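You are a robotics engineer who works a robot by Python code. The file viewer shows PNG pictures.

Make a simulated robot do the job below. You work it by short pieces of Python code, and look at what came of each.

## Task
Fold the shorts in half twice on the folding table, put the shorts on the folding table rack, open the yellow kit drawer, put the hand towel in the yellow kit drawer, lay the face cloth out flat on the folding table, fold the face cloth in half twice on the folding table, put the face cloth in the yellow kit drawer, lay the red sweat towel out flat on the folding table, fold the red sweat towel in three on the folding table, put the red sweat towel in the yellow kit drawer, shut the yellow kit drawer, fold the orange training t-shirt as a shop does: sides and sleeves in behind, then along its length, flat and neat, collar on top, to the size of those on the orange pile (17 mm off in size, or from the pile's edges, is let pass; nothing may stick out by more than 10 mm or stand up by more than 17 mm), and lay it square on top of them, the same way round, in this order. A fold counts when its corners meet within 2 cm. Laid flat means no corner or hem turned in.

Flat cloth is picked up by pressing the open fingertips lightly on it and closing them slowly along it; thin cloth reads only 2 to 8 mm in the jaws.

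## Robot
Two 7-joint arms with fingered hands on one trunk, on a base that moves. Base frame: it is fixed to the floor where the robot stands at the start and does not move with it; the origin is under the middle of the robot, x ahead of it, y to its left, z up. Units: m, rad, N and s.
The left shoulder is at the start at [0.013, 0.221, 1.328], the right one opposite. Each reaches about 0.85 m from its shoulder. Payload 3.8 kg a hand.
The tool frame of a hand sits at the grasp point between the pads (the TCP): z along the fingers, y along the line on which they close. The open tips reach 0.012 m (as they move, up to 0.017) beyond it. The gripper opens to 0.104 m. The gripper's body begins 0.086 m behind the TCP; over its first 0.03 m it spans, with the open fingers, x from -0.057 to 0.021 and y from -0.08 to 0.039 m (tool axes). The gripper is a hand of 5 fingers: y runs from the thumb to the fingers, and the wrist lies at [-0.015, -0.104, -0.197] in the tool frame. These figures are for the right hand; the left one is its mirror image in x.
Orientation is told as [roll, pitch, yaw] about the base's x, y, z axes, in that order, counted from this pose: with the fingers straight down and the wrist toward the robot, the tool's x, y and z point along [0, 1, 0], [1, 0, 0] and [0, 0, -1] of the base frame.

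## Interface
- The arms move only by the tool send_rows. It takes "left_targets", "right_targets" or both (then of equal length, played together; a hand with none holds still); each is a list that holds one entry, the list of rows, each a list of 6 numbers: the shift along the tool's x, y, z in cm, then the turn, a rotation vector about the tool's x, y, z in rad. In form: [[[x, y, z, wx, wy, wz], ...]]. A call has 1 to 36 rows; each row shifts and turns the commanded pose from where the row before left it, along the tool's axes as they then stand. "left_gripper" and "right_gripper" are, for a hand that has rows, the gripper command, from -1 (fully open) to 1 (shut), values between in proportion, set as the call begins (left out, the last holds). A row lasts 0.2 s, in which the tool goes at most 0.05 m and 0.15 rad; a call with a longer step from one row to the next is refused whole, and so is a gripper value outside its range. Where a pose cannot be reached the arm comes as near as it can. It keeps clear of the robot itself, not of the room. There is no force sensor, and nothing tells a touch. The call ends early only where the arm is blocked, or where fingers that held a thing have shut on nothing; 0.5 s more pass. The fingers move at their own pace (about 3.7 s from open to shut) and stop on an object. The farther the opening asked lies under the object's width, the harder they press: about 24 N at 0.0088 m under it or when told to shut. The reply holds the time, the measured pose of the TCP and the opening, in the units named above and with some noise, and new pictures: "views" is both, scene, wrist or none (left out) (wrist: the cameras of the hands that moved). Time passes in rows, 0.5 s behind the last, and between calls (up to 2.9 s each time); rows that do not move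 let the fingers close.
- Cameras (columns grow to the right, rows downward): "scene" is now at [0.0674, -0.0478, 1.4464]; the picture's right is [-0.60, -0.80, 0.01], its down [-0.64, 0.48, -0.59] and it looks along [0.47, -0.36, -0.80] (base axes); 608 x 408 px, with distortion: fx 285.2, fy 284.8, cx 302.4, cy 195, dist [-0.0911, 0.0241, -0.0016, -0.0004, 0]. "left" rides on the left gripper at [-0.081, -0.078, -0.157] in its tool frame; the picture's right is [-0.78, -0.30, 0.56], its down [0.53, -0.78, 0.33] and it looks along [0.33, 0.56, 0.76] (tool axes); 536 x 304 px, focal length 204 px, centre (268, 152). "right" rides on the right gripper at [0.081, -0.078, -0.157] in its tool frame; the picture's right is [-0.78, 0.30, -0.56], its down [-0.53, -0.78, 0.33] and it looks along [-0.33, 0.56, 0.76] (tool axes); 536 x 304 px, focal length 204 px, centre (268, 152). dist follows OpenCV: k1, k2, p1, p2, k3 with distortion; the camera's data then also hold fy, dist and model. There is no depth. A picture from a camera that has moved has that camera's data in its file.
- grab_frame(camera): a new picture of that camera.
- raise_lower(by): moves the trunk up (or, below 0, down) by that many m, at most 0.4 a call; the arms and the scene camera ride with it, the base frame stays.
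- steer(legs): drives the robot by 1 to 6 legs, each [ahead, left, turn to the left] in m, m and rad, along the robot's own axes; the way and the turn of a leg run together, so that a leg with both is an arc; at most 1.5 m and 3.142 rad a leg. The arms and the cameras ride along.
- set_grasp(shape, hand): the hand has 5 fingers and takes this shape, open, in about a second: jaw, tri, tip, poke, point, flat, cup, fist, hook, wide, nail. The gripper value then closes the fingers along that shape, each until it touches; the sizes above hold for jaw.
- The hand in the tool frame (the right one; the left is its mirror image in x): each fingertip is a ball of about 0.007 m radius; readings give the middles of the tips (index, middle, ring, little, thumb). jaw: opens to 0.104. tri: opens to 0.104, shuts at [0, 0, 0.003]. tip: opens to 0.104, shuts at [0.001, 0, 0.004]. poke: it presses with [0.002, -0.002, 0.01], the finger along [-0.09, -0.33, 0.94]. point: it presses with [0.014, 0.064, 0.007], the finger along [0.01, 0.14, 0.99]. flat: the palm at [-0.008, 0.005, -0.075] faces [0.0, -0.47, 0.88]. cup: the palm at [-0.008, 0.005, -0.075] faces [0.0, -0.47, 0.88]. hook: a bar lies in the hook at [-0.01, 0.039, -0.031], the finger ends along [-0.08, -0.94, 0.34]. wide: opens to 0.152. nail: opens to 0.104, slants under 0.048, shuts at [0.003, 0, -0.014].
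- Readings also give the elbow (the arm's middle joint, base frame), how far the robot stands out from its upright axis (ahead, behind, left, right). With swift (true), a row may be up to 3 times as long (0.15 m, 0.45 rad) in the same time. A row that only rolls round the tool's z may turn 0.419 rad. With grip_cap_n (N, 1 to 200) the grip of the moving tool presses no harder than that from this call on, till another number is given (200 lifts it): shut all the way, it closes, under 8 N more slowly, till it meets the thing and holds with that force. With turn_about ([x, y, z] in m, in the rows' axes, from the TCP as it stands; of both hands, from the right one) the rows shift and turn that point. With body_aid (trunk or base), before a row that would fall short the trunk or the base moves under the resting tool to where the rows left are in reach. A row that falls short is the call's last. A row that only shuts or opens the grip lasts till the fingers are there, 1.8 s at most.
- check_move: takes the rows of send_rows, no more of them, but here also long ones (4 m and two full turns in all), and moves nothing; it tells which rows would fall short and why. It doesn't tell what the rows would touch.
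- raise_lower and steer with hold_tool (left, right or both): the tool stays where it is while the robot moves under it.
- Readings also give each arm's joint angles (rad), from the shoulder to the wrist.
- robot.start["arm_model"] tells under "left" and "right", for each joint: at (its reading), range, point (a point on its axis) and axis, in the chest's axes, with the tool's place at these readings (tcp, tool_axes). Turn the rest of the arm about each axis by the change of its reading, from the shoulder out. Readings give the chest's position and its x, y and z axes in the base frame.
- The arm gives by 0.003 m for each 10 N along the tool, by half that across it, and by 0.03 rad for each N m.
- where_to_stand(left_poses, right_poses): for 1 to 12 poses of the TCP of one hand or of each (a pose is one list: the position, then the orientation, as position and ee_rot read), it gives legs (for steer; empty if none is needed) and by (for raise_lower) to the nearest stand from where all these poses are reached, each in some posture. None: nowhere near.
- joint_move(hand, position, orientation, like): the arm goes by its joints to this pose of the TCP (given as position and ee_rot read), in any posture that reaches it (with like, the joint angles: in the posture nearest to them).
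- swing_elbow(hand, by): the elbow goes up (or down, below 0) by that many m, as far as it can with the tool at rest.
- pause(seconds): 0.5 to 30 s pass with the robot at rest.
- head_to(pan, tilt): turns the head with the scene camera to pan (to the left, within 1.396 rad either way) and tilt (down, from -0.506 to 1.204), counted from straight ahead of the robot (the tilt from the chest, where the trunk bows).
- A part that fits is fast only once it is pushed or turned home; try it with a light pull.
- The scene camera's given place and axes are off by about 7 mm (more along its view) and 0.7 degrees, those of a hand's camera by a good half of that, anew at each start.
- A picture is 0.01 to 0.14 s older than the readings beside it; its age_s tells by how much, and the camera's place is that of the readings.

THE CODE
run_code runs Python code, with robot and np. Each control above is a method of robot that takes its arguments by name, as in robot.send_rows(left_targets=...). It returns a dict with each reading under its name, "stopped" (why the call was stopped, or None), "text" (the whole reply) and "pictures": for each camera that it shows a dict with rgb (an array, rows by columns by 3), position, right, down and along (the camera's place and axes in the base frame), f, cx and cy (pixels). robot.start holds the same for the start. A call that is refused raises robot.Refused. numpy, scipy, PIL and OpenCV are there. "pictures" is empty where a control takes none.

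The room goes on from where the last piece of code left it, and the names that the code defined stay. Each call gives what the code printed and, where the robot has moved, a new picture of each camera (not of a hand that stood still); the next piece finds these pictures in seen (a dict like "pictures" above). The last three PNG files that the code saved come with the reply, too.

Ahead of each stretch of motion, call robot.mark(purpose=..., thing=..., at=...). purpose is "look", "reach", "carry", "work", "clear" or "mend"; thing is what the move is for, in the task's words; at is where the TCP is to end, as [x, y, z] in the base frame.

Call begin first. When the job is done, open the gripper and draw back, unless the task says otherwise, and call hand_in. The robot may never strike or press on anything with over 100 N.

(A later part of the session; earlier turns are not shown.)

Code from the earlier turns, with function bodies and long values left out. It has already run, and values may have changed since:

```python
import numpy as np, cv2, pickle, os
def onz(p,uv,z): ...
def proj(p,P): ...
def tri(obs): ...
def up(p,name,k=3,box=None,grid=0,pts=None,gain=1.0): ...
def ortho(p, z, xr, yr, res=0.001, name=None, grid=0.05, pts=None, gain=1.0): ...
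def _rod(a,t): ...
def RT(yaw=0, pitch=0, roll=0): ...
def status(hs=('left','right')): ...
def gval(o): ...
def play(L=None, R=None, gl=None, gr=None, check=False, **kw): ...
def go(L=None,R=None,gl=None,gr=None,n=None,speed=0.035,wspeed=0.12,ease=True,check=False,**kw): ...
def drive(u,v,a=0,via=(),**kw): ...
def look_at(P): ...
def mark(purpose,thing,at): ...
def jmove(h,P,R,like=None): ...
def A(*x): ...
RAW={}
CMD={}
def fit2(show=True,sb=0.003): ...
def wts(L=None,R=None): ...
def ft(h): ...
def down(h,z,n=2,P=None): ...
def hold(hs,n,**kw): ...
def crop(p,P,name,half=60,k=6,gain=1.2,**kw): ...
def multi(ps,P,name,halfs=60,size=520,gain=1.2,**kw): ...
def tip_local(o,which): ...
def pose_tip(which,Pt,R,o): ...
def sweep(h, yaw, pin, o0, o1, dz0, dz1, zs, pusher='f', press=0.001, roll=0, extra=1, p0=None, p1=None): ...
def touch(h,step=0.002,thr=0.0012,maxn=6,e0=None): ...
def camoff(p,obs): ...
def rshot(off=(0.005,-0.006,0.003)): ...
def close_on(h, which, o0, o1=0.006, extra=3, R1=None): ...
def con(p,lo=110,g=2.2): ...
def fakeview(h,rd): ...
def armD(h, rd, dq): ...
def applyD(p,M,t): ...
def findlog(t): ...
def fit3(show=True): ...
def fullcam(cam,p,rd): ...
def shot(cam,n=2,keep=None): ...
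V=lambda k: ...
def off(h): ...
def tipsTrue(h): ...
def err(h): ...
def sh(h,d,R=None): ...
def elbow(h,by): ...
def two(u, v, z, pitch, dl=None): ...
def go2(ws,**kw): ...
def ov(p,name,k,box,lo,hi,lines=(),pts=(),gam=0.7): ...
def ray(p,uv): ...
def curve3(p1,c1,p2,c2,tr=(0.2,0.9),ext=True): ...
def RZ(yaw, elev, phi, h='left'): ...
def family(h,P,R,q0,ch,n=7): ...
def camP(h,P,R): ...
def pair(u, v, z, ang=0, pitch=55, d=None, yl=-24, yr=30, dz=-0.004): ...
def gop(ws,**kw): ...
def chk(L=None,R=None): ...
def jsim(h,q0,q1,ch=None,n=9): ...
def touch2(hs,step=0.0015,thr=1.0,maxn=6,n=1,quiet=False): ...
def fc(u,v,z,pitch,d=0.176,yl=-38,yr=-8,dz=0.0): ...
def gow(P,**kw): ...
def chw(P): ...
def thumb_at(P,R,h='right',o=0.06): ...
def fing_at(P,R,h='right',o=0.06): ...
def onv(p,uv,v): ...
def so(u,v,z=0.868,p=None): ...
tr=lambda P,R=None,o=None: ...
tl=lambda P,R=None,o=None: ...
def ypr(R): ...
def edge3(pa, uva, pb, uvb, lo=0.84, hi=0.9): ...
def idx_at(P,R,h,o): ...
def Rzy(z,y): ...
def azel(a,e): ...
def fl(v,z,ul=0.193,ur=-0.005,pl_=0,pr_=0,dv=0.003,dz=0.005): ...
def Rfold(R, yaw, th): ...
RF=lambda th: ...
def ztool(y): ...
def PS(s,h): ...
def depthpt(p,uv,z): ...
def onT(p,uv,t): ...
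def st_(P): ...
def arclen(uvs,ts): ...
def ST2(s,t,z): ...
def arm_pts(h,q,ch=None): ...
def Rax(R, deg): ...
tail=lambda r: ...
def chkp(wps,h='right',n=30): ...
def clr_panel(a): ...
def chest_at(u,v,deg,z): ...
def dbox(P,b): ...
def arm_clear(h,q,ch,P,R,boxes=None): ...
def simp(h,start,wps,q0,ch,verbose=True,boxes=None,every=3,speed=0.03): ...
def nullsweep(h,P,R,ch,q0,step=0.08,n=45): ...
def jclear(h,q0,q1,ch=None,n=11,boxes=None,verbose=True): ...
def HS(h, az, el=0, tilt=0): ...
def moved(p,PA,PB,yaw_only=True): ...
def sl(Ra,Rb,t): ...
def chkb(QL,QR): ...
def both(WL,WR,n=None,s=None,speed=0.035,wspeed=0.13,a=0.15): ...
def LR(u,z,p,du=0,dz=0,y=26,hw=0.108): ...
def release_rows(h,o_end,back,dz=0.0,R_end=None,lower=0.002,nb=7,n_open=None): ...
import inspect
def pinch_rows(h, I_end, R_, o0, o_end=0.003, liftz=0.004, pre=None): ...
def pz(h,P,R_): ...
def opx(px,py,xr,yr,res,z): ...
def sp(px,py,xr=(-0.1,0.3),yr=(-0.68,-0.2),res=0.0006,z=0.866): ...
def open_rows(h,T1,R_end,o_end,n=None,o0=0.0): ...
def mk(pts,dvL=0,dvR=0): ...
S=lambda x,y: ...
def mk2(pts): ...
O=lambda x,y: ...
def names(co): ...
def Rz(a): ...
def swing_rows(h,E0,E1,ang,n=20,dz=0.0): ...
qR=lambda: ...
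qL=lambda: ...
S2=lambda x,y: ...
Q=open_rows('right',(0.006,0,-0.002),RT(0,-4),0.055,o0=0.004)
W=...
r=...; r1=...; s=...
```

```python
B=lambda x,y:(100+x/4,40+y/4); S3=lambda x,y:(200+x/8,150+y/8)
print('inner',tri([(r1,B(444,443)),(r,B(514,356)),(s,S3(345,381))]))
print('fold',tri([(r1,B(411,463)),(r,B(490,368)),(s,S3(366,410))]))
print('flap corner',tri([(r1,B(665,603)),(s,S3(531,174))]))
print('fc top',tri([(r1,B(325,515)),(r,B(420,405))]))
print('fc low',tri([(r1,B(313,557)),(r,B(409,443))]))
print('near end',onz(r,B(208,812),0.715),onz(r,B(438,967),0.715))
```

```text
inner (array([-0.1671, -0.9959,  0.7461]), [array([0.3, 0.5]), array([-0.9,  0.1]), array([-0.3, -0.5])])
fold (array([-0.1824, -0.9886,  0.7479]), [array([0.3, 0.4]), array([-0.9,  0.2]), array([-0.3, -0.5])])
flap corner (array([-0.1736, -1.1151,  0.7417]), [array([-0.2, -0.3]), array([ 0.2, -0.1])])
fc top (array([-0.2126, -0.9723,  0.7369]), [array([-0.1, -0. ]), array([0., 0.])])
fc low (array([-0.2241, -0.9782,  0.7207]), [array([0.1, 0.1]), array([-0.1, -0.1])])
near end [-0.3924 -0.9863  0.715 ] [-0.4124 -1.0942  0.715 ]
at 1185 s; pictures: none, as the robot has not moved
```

```python
Wa=[(A(-0.44,-1.01,0.925),RT(0,10)),(A(-0.495,-0.99,0.875),RT(0,25)),(A(-0.485,-0.975,0.815),RT(0,35))]
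Wb=[(A(-0.44,-0.975,0.812),RT(0,38)),(A(-0.30,-0.975,0.812),RT(0,48)),(A(-0.095,-0.975,0.812),RT(0,56))]
for bu,cz in ((-0.5875,1.36),(-0.5875,1.27),(-0.65,1.25)):
    ch=chest_at(bu,-0.626,0,cz); print(bu,cz)
    q2,w,e=simp('right',CMD['right'],Wa+Wb,qR(),ch,every=3); print(w,e)
chkp(Wa+Wb)
```

```text
-0.5875 1.36
2 [-0.423 -1.013  0.927] [-1.11  0.03  0.64  2.29  1.14 -0.66 -0.77] elb [-0.83 -0.87  1.21] (0.132, (4, 'panel')) 0.0002
5 [-0.493 -0.993  0.883] [-1.07 -0.31  0.73  2.01  1.89 -0.81 -1.8 ] elb [-0.82 -0.78  1.2 ] (0.089, (4, 'panel')) 0.0
8 [-0.476 -0.975  0.813] [-0.79 -0.32  0.79  1.57  2.13 -1.04 -2.23] elb [-0.77 -0.78  1.15] (0.021, (4, 'panel')) 0.0
11 [-0.384 -0.975  0.812] [-0.61 -0.27  0.75  1.51  2.12 -0.97 -2.25] elb [-0.72 -0.79  1.11] (-0.016, (4, 'panel')) 0.0
14 [-0.297 -0.975  0.812] [-0.41 -0.22  0.74  1.37  2.14 -0.95 -2.32] elb [-0.67 -0.8   1.09] (-0.022, (4, 'panel')) 0.0
17 [-0.211 -0.975  0.812] [-0.2  -0.15  0.72  1.19  2.14 -0.91 -2.38] elb [-0.61 -0.82  1.07] (-0.023, (3, 'panel')) 0.0
20 [-0.124 -0.975  0.812] [ 0.07 -0.06  0.73  0.88  2.17 -0.93 -2.51] elb [-0.54 -0.85  1.07] (0.002, (4, 'drawer')) 0.0
21 [-0.095 -0.975  0.812] [ 0.18 -0.01  0.74  0.71  2.19 -0.96 -2.59] elb [-0.5  -0.86  1.08] (-0.001, (4, 'drawer')) 0.0001
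(-0.024, (4, 'panel'), 15) 0.0002
-0.5875 1.27
2 [-0.423 -1.013  0.927] [-1.12 -0.03  0.88  2.48  1.29 -0.88 -0.73] elb [-0.83 -0.86  1.13] (0.132, (4, 'panel')) 0.0135
5 [-0.493 -0.993  0.883] [-1.12 -0.37  0.88  2.26  1.84 -0.93 -1.56] elb [-0.82 -0.76  1.14] (0.089, (4, 'panel')) 0.0161
8 [-0.476 -0.975  0.813] [-1.03 -0.36  0.72  1.94  2.19 -0.94 -2.08] elb [-0.8  -0.76  1.11] (0.021, (4, 'panel')) 0.0
11 [-0.384 -0.975  0.812] [-0.84 -0.29  0.66  1.91  2.15 -0.83 -2.07] elb [-0.77 -0.78  1.07] (-0.016, (4, 'panel')) 0.0
14 [-0.297 -0.975  0.812] [-0.63 -0.23  0.61  1.81  2.14 -0.77 -2.1 ] elb [-0.73 -0.8   1.03] (-0.022, (4, 'panel')) 0.0
17 [-0.211 -0.975  0.812] [-0.41 -0.16  0.57  1.67  2.11 -0.69 -2.12] elb [-0.67 -0.81  1.  ] (-0.023, (3, 'panel')) 0.0
20 [-0.124 -0.975  0.812] [-0.15 -0.11  0.55  1.45  2.11 -0.67 -2.19] elb [-0.6  -0.83  0.98] (0.002, (4, 'drawer')) 0.0
21 [-0.095 -0.975  0.812] [-0.06 -0.1   0.56  1.36  2.12 -0.67 -2.23] elb [-0.57 -0.83  0.98] (-0.001, (4, 'drawer')) 0.0
(-0.024, (4, 'panel'), 15) 0.0161
-0.65 1.25
2 [-0.423 -1.013  0.927] [-0.96  0.18  0.85  2.48  1.09 -0.96 -0.41] elb [-0.86 -0.92  1.08] (0.132, (4, 'panel')) 0.0156
5 [-0.493 -0.993  0.883] [-1.12 -0.32  0.78  2.41  1.66 -0.77 -1.34] elb [-0.88 -0.78  1.12] (0.089, (4, 'panel')) 0.0
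8 [-0.476 -0.975  0.813] [-0.93 -0.37  0.7   2.07  2.   -0.83 -1.89] elb [-0.85 -0.76  1.07] (0.021, (4, 'panel')) 0.0
11 [-0.384 -0.975  0.812] [-0.72 -0.28  0.64  1.99  1.94 -0.73 -1.88] elb [-0.81 -0.78  1.03] (-0.016, (4, 'panel')) 0.0
14 [-0.297 -0.975  0.812] [-0.49 -0.22  0.6   1.84  1.94 -0.68 -1.93] elb [-0.75 -0.8   0.99] (-0.022, (4, 'panel')) 0.0
17 [-0.211 -0.975  0.812] [-0.25 -0.15  0.56  1.65  1.92 -0.62 -1.97] elb [-0.69 -0.82  0.96] (-0.023, (3, 'panel')) 0.0
20 [-0.124 -0.975  0.812] [ 0.02 -0.11  0.57  1.38  1.95 -0.62 -2.1 ] elb [-0.61 -0.83  0.96] (-0.003, (2, 'panel')) 0.0
21 [-0.095 -0.975  0.812] [ 0.13 -0.09  0.58  1.26  1.97 -0.64 -2.16] elb [-0.58 -0.84  0.96] (-0.001, (4, 'drawer')) 0.0
(-0.024, (4, 'panel'), 15) 0.0183
16 every row is in reach
at 1185 s; pictures: scene
```

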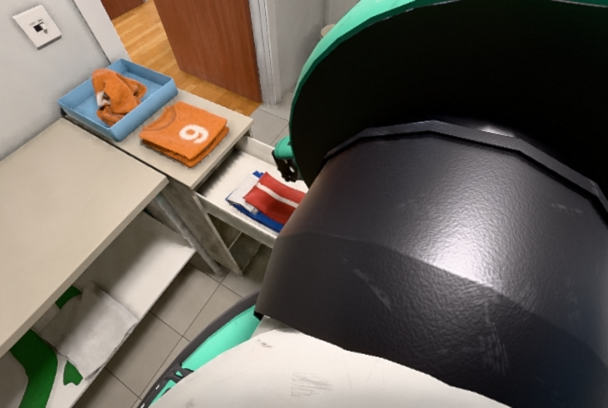

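```python
Wa=[pz('right',(-0.435,-1.005,0.925),RT(0,10)),pz('right',(-0.492,-0.98,0.875),RT(0,24)),pz('right',(-0.484,-0.965,0.815),RT(0,35))]
Wb=[pz('right',(-0.44,-0.965,0.810),RT(0,38)),pz('right',(-0.30,-0.965,0.808),RT(0,46)),pz('right',(-0.112,-0.965,0.806),RT(0,53))]
if chkp(Wa+Wb):
    mark('reach','yellow kit drawer',A(-0.484,-0.965,0.815))
    go(R=Wa,n=13)
    status(['right']); print(tipsTrue('right'))
    r=shot('right',2); up(r,'r.png',k=2,gain=1.2)
    print([np.round(proj(r,p)*2) for p in (A(-0.451,-0.906,0.837),A(-0.451,-0.906,0.678),A(-0.482,-0.992,0.77))])
```

```text
16 every row is in reach
t 1188.1 base [-0.5875 -0.6263 -0.0025] chest [-0.618  -0.6243  1.3589] trunk [-0.429, 0.028] out [0.38, 0.36, 0.39, 0.41]
  right [-0.4877 -0.9667  0.8145] err [-0.0845 -0.3794  0.7526] mm [-0.002 -0.001  0.001] open 0.0 q [-0.949, -0.192, 0.592, 1.595, 2.386, -0.906, -2.367] elb [-0.7996 -0.8067  1.1711]
[[-0.477  -0.9591  0.8138]
 [-0.4794 -0.9756  0.8131]
 [-0.4793 -0.9929  0.8172]
 [-0.4848 -1.0087  0.8274]
 [-0.4868 -0.9653  0.8094]]
[array([449., 235.]), array([291., 453.]), array([513., 458.])]
at 1188 s; pictures: scene, right, r.png
```

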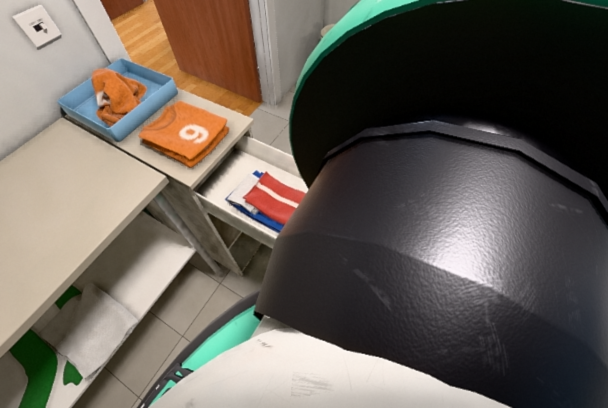

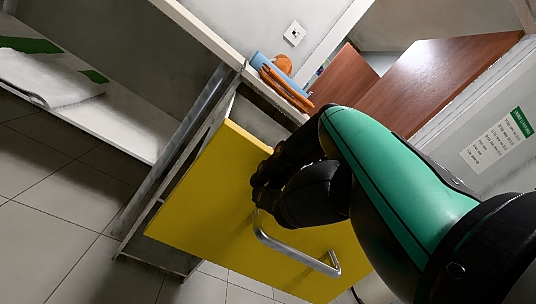

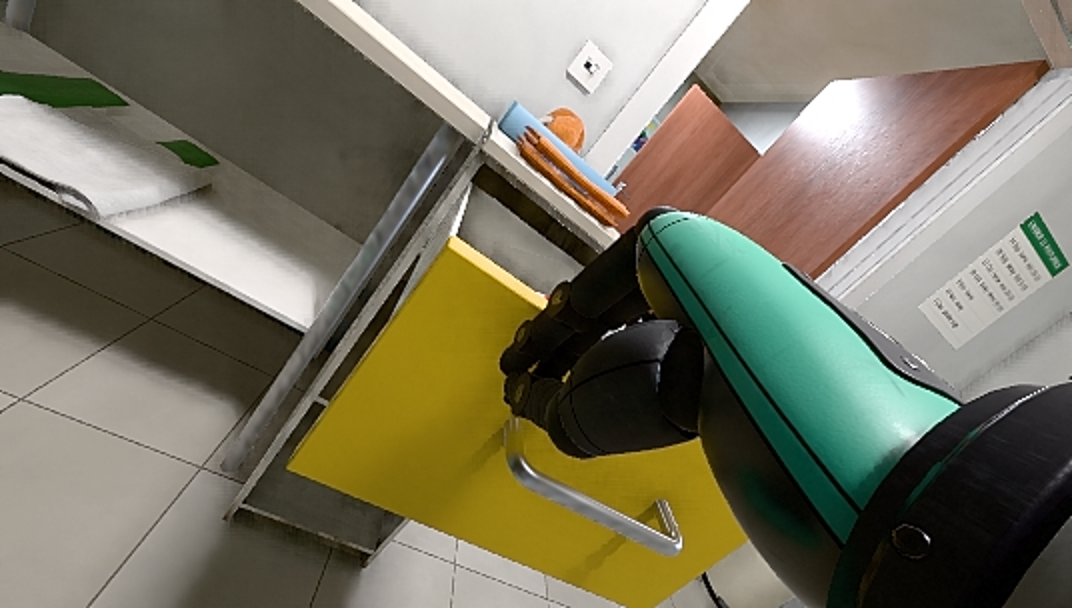

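```python
mark('work','yellow kit drawer',A(-0.094,-0.965,0.806))
Wb=[pz('right',(-0.44,-0.965,0.810),RT(0,38)),pz('right',(-0.30,-0.965,0.808),RT(0,46)),pz('right',(-0.106,-0.965,0.806),RT(0,53))]
go(R=Wb,n=28)
status(['right']); print(tipsTrue('right')[:3])
e0=err('right')[0]
for i in range(6):
    play(R=[(CMD['right'][0]+A(0.004,0,0),CMD['right'][1])])
    e=err('right'); print(np.round(CMD['right'][0],4),e,np.round(tipsTrue('right')[:2,0],4))
    if e0-e[0]>1.5: break
r=shot('right',2,keep='shut1'); s=shot('scene',2,keep='shutS'); up(r,'r.png',k=2,gain=1.2); up(s,'s.png',k=4,box=(40,40,330,300))
```

```text
t 1194.0 base [-0.5875 -0.6263 -0.0025] chest [-0.6181 -0.624   1.3594] trunk [-0.429, 0.028] out [0.5, 0.36, 0.39, 0.41]
  right [-0.113  -0.9661  0.8058] err [-2.0669  0.5473 -0.1423] mm [-0.002  0.    -0.002] open 0.0 q [0.021, 0.056, 0.429, 0.855, 2.527, -0.796, -2.635] elb [-0.5454 -0.8739  1.0688]
[[-0.1034 -0.9592  0.8085]
 [-0.1049 -0.9748  0.8078]
 [-0.106  -0.9929  0.8127]]
[-0.107  -0.9666  0.8059] [-1.2  0.  -0. ] [-0.0986 -0.1001]
[-0.103  -0.9666  0.8059] [-1.1  0.  -0. ] [-0.0945 -0.096 ]
[-0.099  -0.9666  0.8059] [-1.9  0.2  0.3] [-0.0913 -0.0928]
[-0.095  -0.9666  0.8059] [-5.   0.1  0.6] [-0.0915 -0.0937]
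at 1196 s; pictures: scene, right, r.png, s.png
```

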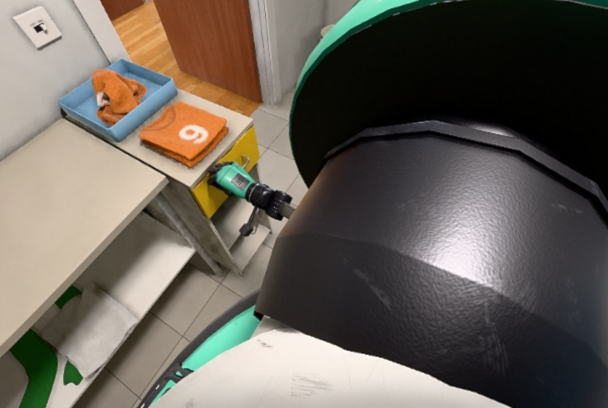

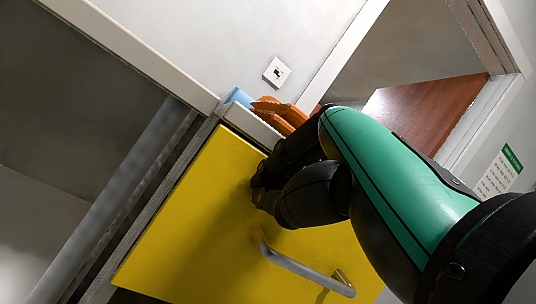

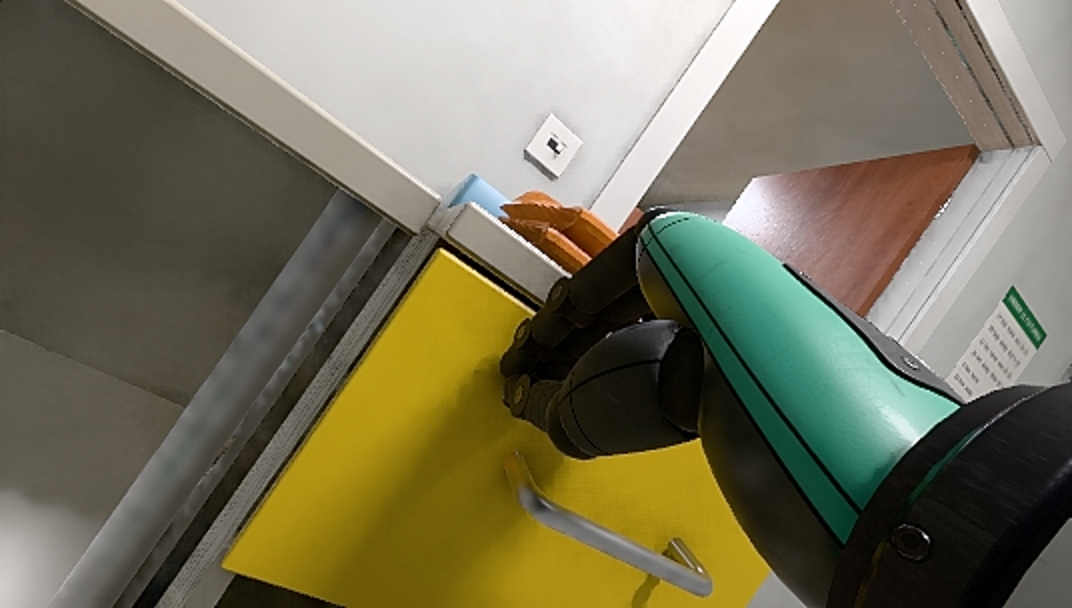

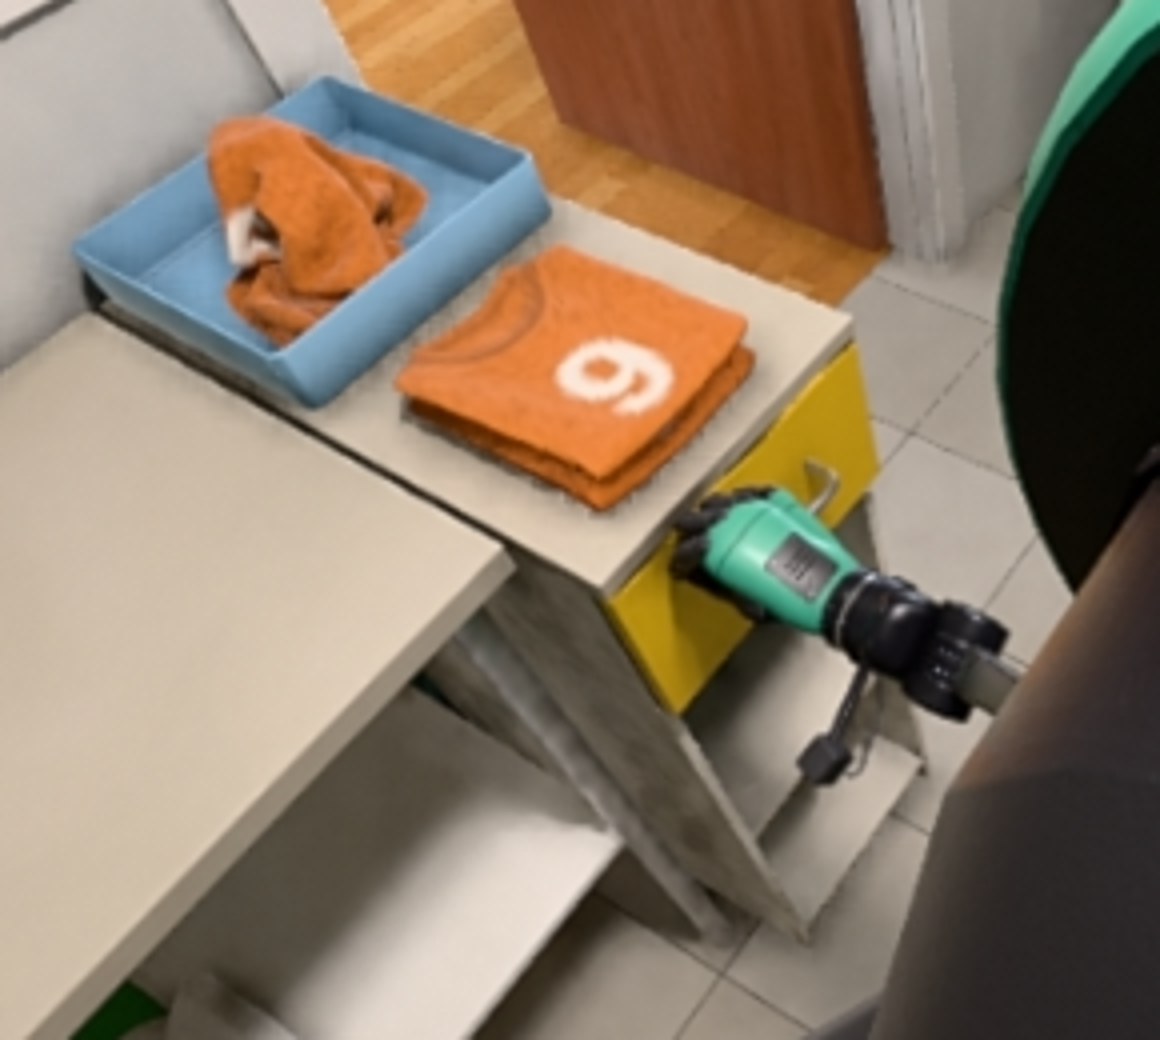

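```python
print('front corner',onv(r,(440/2,248/2),-0.906), onv(r,(222/2,567/2),-0.906))
W=[pz('right',(-0.14,-0.962,0.812),RT(0,52)),pz('right',(-0.165,-0.93,0.90),RT(2,44)),pz('right',(-0.14,-0.89,1.02),RT(5,30))]
if chkp(W):
    mark('clear','yellow kit drawer',A(-0.14,-0.89,1.02))
    go(R=W,n=12,gr=gval(0.06))
    r=shot('right',2,keep='pileA'); s=shot('scene',2,keep='pileAS')
    status(['left','right'])
    up(r,'r.png',k=2,gain=1.2); up(s,'s.png',k=2)
```

```text
front corner [-0.0797 -0.906   0.8339] [-0.0958 -0.906   0.6816]
7 every row is in reach
t 1198.9 base [-0.5876 -0.6262 -0.0025] chest [-0.6184 -0.6245  1.3599] trunk [-0.429, 0.028] out [0.49, 0.36, 0.39, 0.56]
  left [-0.2468 -0.3855  1.0567] err [ 0.3975  0.5404 -0.2   ] mm [-0.001  0.     0.   ] open 0.0498 q [-0.909, 0.337, 0.162, 2.299, -0.101, 0.23, 0.429] elb [-0.7777 -0.3021  1.1689]
  right [-0.1449 -0.8908  1.0168] err [-0.3208  0.0903  0.2619] mm [-0.     0.004 -0.001] open 0.0598 q [-0.307, 1.127, -0.295, 2.178, 2.827, 0.602, -1.787] elb [-0.5903 -1.1055  1.225 ]
at 1199 s; pictures: scene, right, r.png, s.png
```

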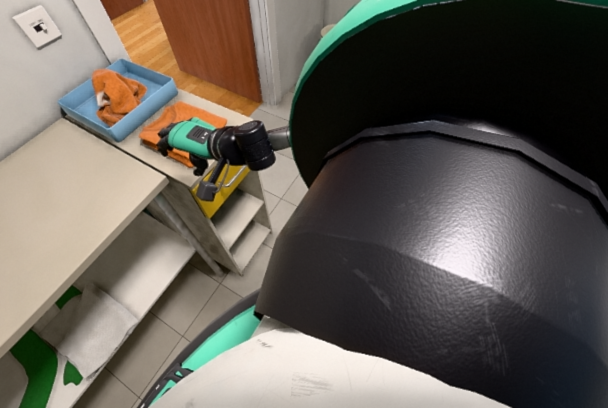

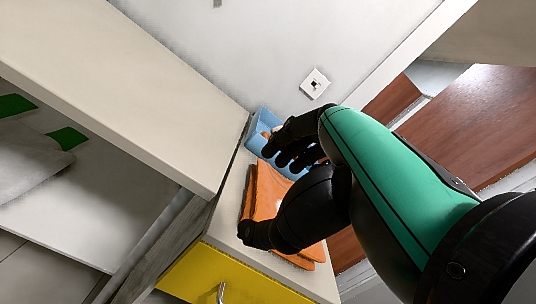

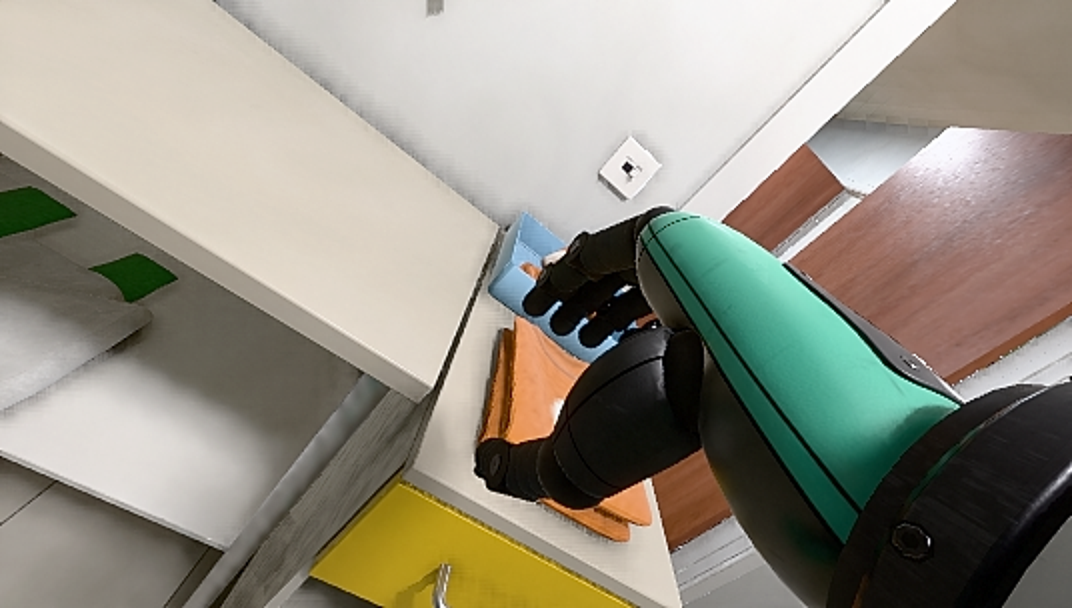

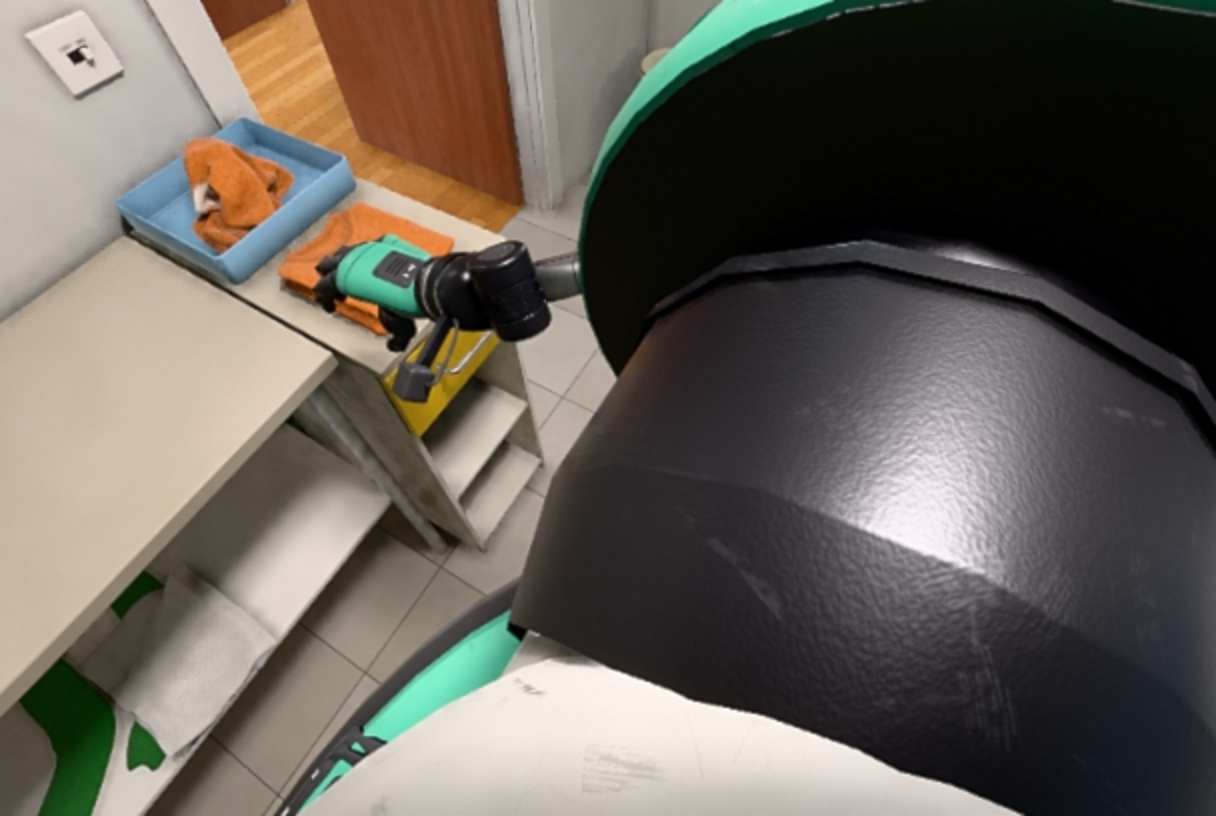

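```python
print(list(RAW.keys())[-40:])
for nm in ('pile1','pile1L','pile1R','cab1','reddr2','shutS'):
    p=V(nm); print(nm,np.round(p['position'],3) if 'position' in p else p.keys())
p=V('pile1'); up(p,'a.png',k=2)
p=V('pile1R'); up(p,'b.png',k=2)
p=V('pile1L'); up(p,'c.png',k=2)
```

```text
['L2', 's0', 's1', 'R0', 'L0', 's3', 'L3', 'R3', 'R4', 'L4', 's4', 'R5', 'cab1', 'cab1R', 'cab1L', 'dr1', 'fc0', 'pile1', 'pile1L', 'pile1R', 'fc_drawer', 'fc_drawerS', 'fc_drawer2', 'fc3', 'fc_final', 'red0', 'red1R', 'red1S', 'redflat', 'redflat2', 'redfold1', 'red3', 'red3b', 'reddr1', 'reddr2', 'reddrS', 'shut1', 'shutS', 'pileA', 'pileAS']
pile1 [-0.373 -0.606  1.371]
pile1L [-0.031 -0.356  1.079]
pile1R [-0.09  -0.578  1.137]
cab1 [-0.509 -0.77   1.021]
reddr2 [-0.407 -0.945  1.085]
shutS [-0.554 -0.689  1.479]
at 1199 s; pictures: a.png, b.png, c.png
```

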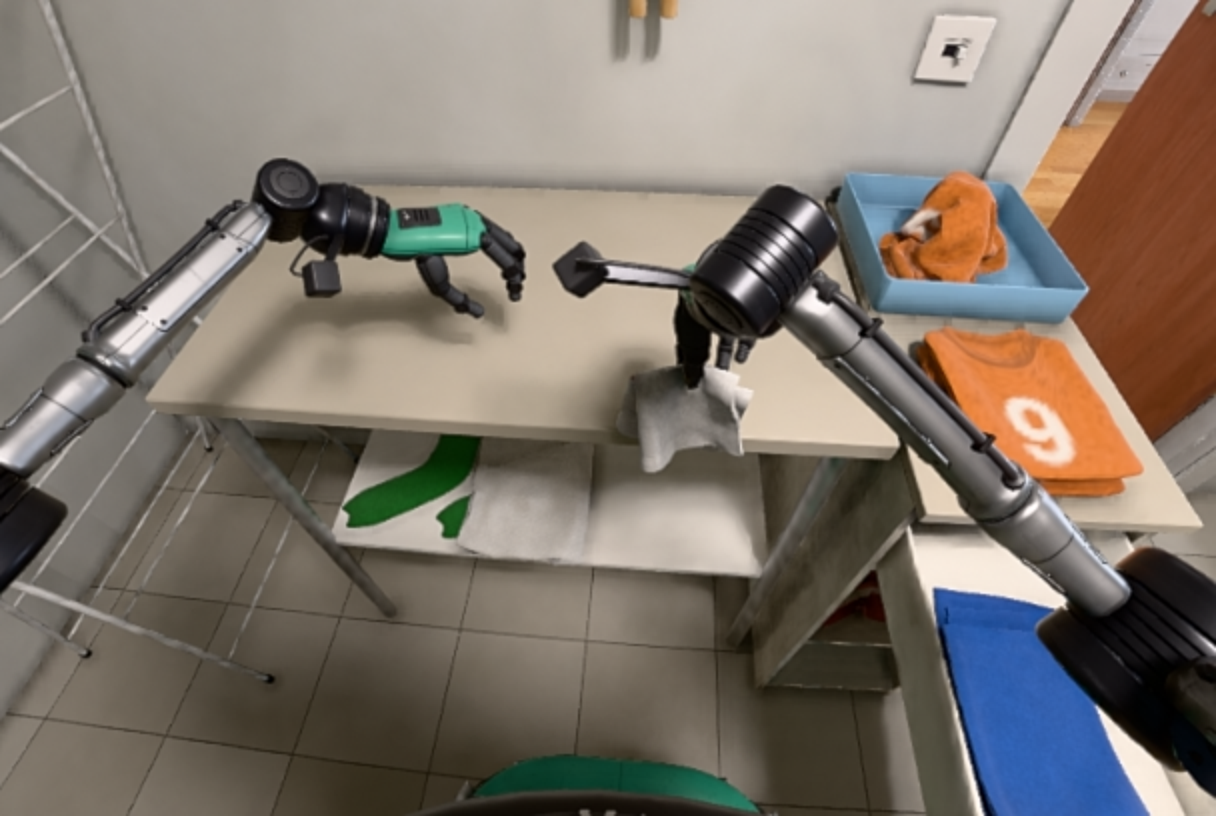

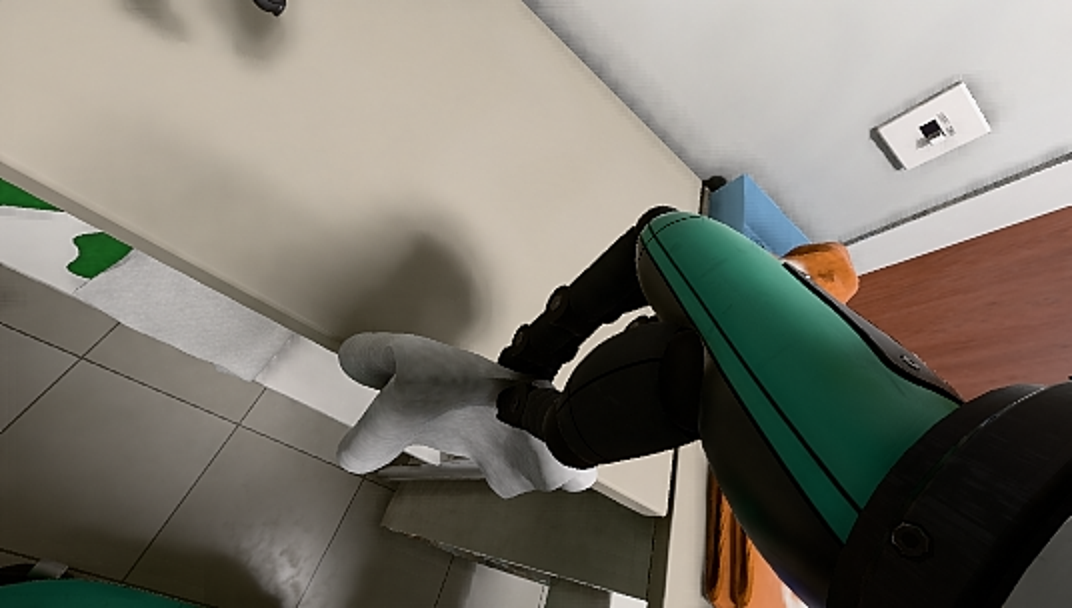

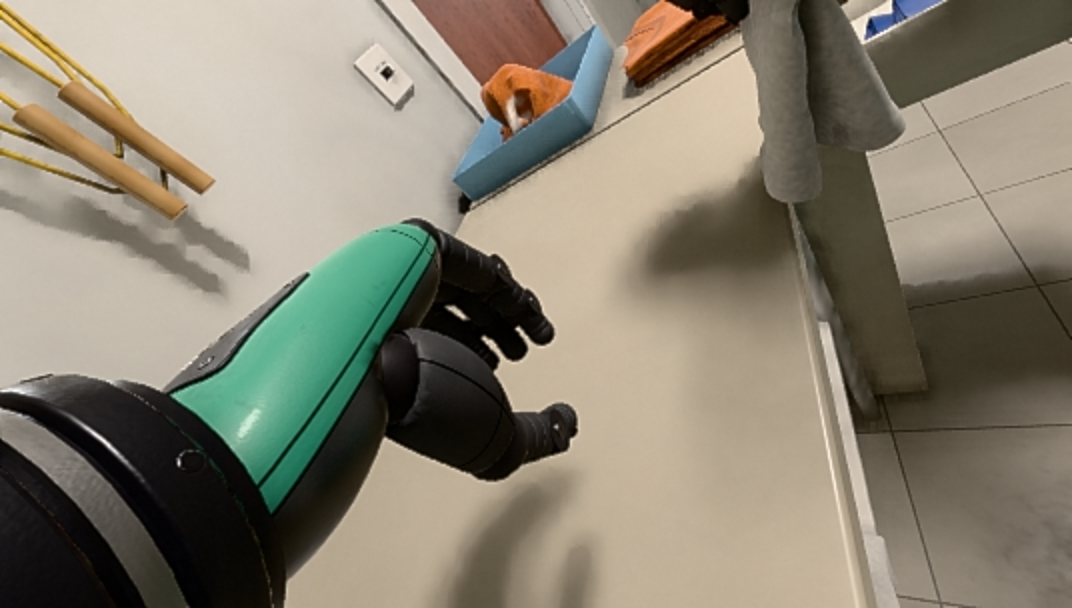

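```python
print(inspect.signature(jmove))
mark('reach','orange training t-shirt',A(0.06,-1.07,1.08))
try:
    jmove('right',A(-0.15,-0.88,1.08),RT(0,8),[0.1,0.6,-0.25,2.1,0.4,-1.2,0.35])
except Exception as e: print('refused',e)
status(['right'])
drive(-0.385,-0.81,0)
look_at(A(0.16,-1.03,0.88))
status(['left','right'])
r=shot('right',2,keep='pileB'); s=shot('scene',2,keep='pileBS'); l=shot('left',2,keep='pileBL')
up(r,'r.png',k=2,gain=1.1); up(s,'s.png',k=2)
```

```text
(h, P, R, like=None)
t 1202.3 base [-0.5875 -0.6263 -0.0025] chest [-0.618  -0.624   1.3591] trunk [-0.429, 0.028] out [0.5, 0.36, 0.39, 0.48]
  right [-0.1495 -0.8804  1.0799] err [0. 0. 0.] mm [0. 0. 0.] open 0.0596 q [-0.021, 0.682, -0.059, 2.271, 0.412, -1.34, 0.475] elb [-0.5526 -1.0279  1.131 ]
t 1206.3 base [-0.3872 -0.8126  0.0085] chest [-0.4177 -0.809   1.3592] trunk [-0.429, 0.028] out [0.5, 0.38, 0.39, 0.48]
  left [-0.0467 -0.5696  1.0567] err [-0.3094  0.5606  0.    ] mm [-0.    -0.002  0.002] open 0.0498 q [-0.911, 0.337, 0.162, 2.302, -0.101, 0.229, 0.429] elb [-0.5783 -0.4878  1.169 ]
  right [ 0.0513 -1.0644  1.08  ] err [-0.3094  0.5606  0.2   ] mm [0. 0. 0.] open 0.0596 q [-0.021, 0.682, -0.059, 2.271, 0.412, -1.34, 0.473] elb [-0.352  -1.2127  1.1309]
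at 1206 s; pictures: scene, right, left, r.png, s.png
```

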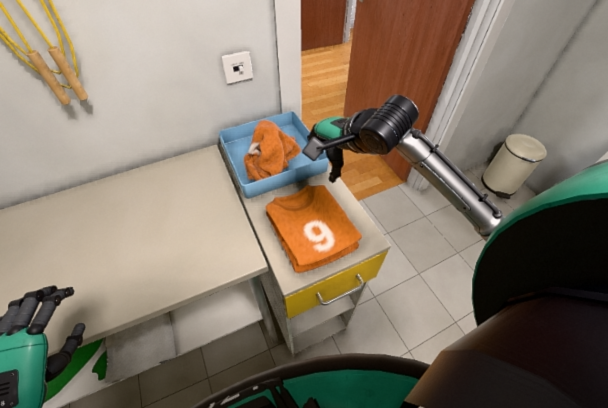

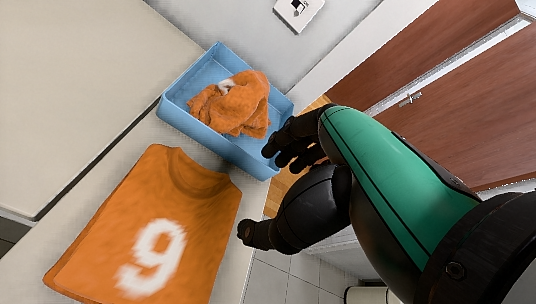

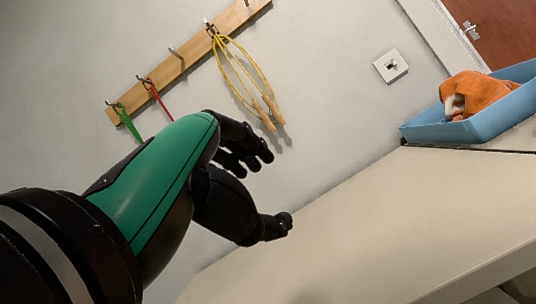

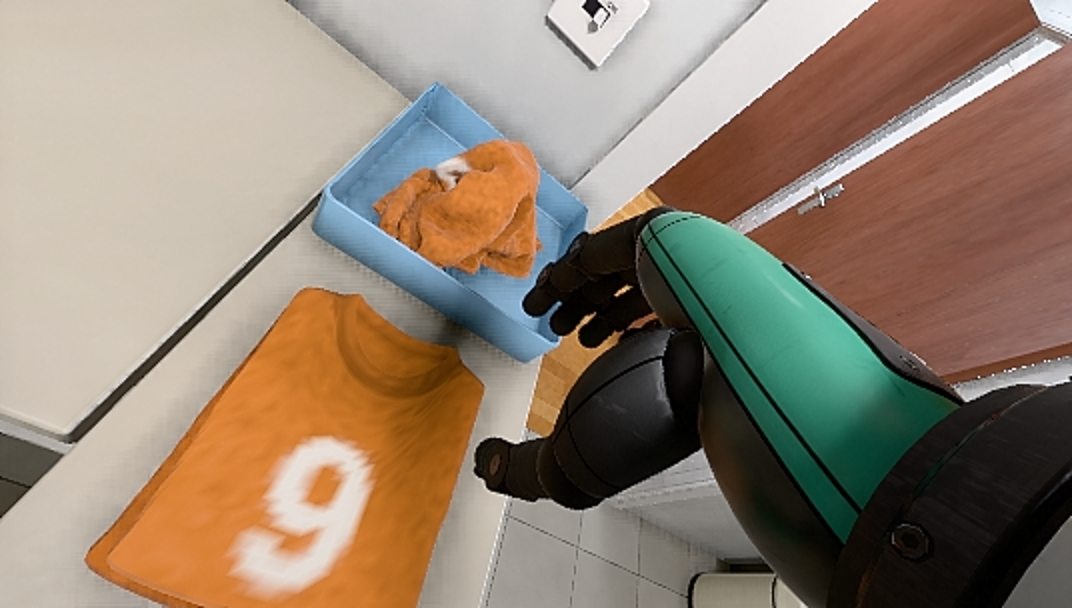

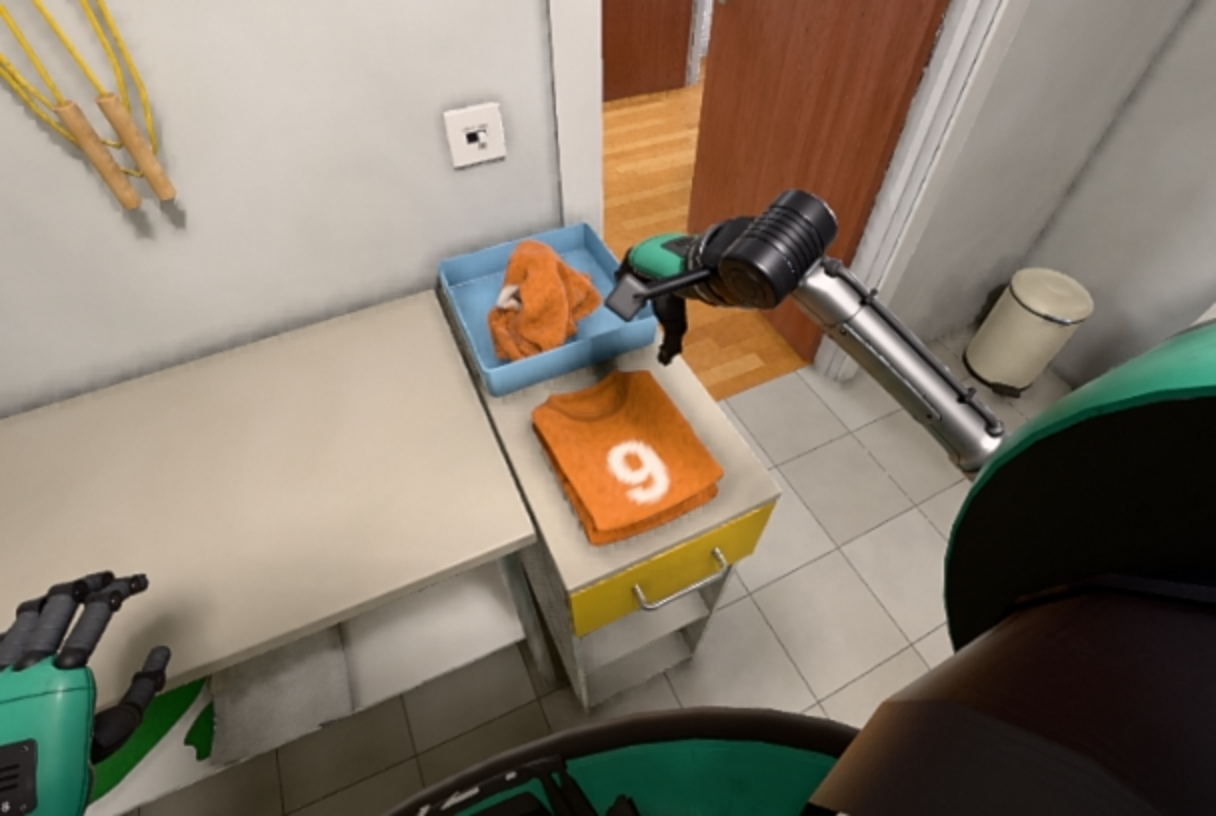

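```python
r=shot('right',4,keep='pileB'); s=shot('scene',4,keep='pileBS')
ortho(r,0.90,(-0.10,0.25),(-1.22,-0.88),0.0004,'o1.png',0.05)
ortho(s,0.90,(-0.10,0.25),(-1.22,-0.88),0.0004,'o2.png',0.05)
up(r,'r.png',k=9,box=(170,55,290,155),gain=1.1)
```

```text
at 1206 s; pictures: o1.png, o2.png, r.png
```

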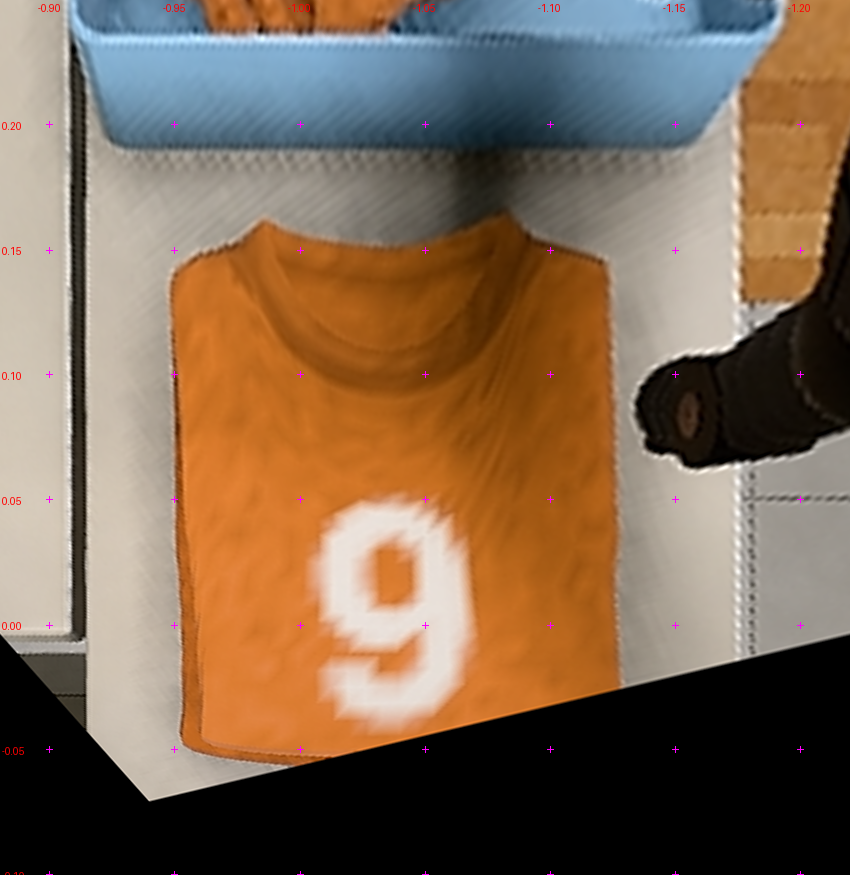

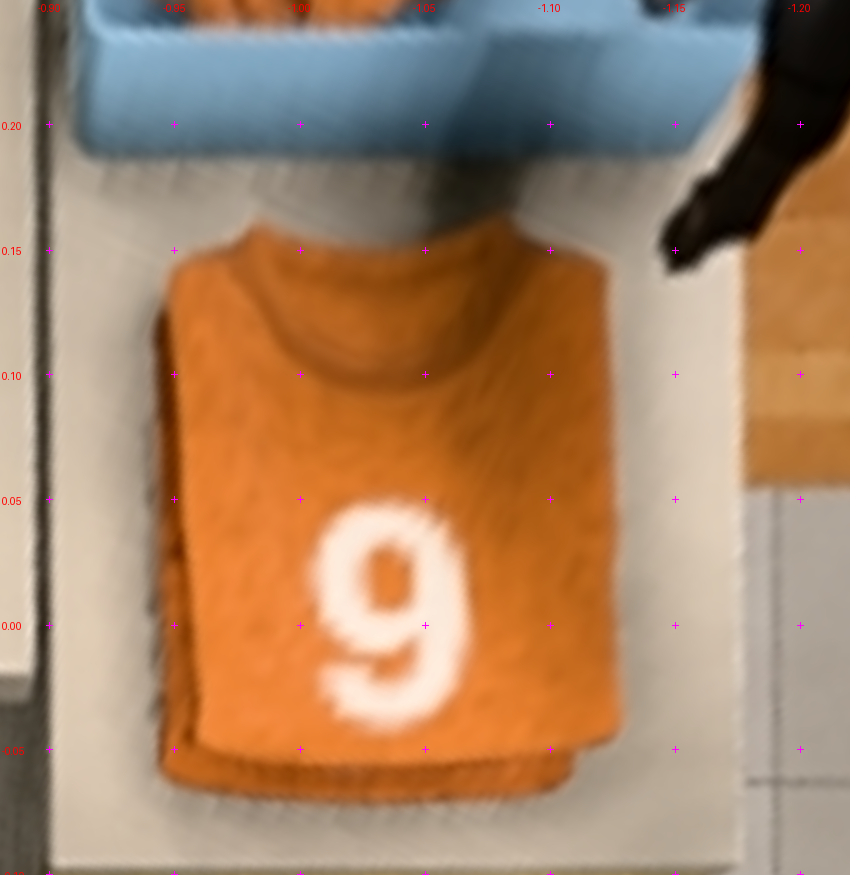

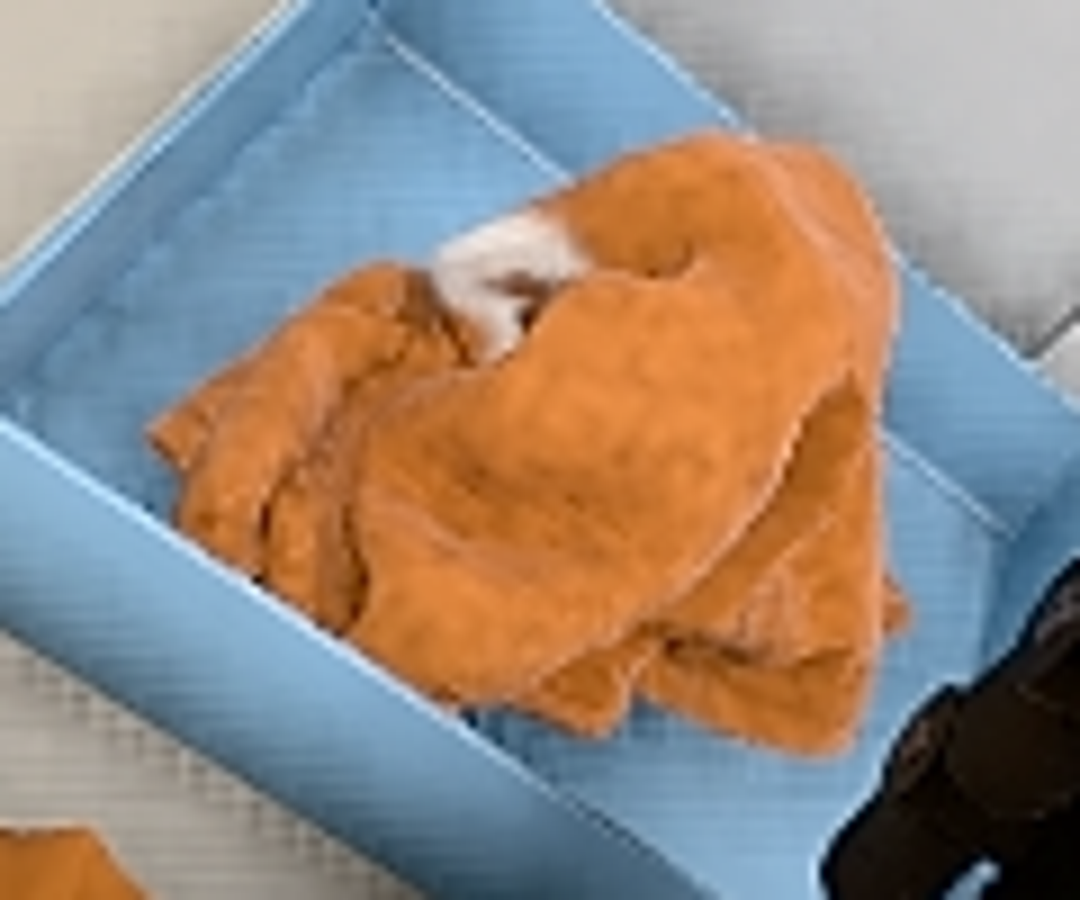

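```python
up(s,'s.png',k=12,box=(230,105,315,195),gain=1.1)
l=shot('left',4); up(l,'l.png',k=11,box=(420,55,536,140),gain=1.2)
p=V('red3b'); up(p,'a.png',k=12,box=(455,115,540,195),gain=1.1)
```

```text
at 1206 s; pictures: s.png, l.png, a.png
```

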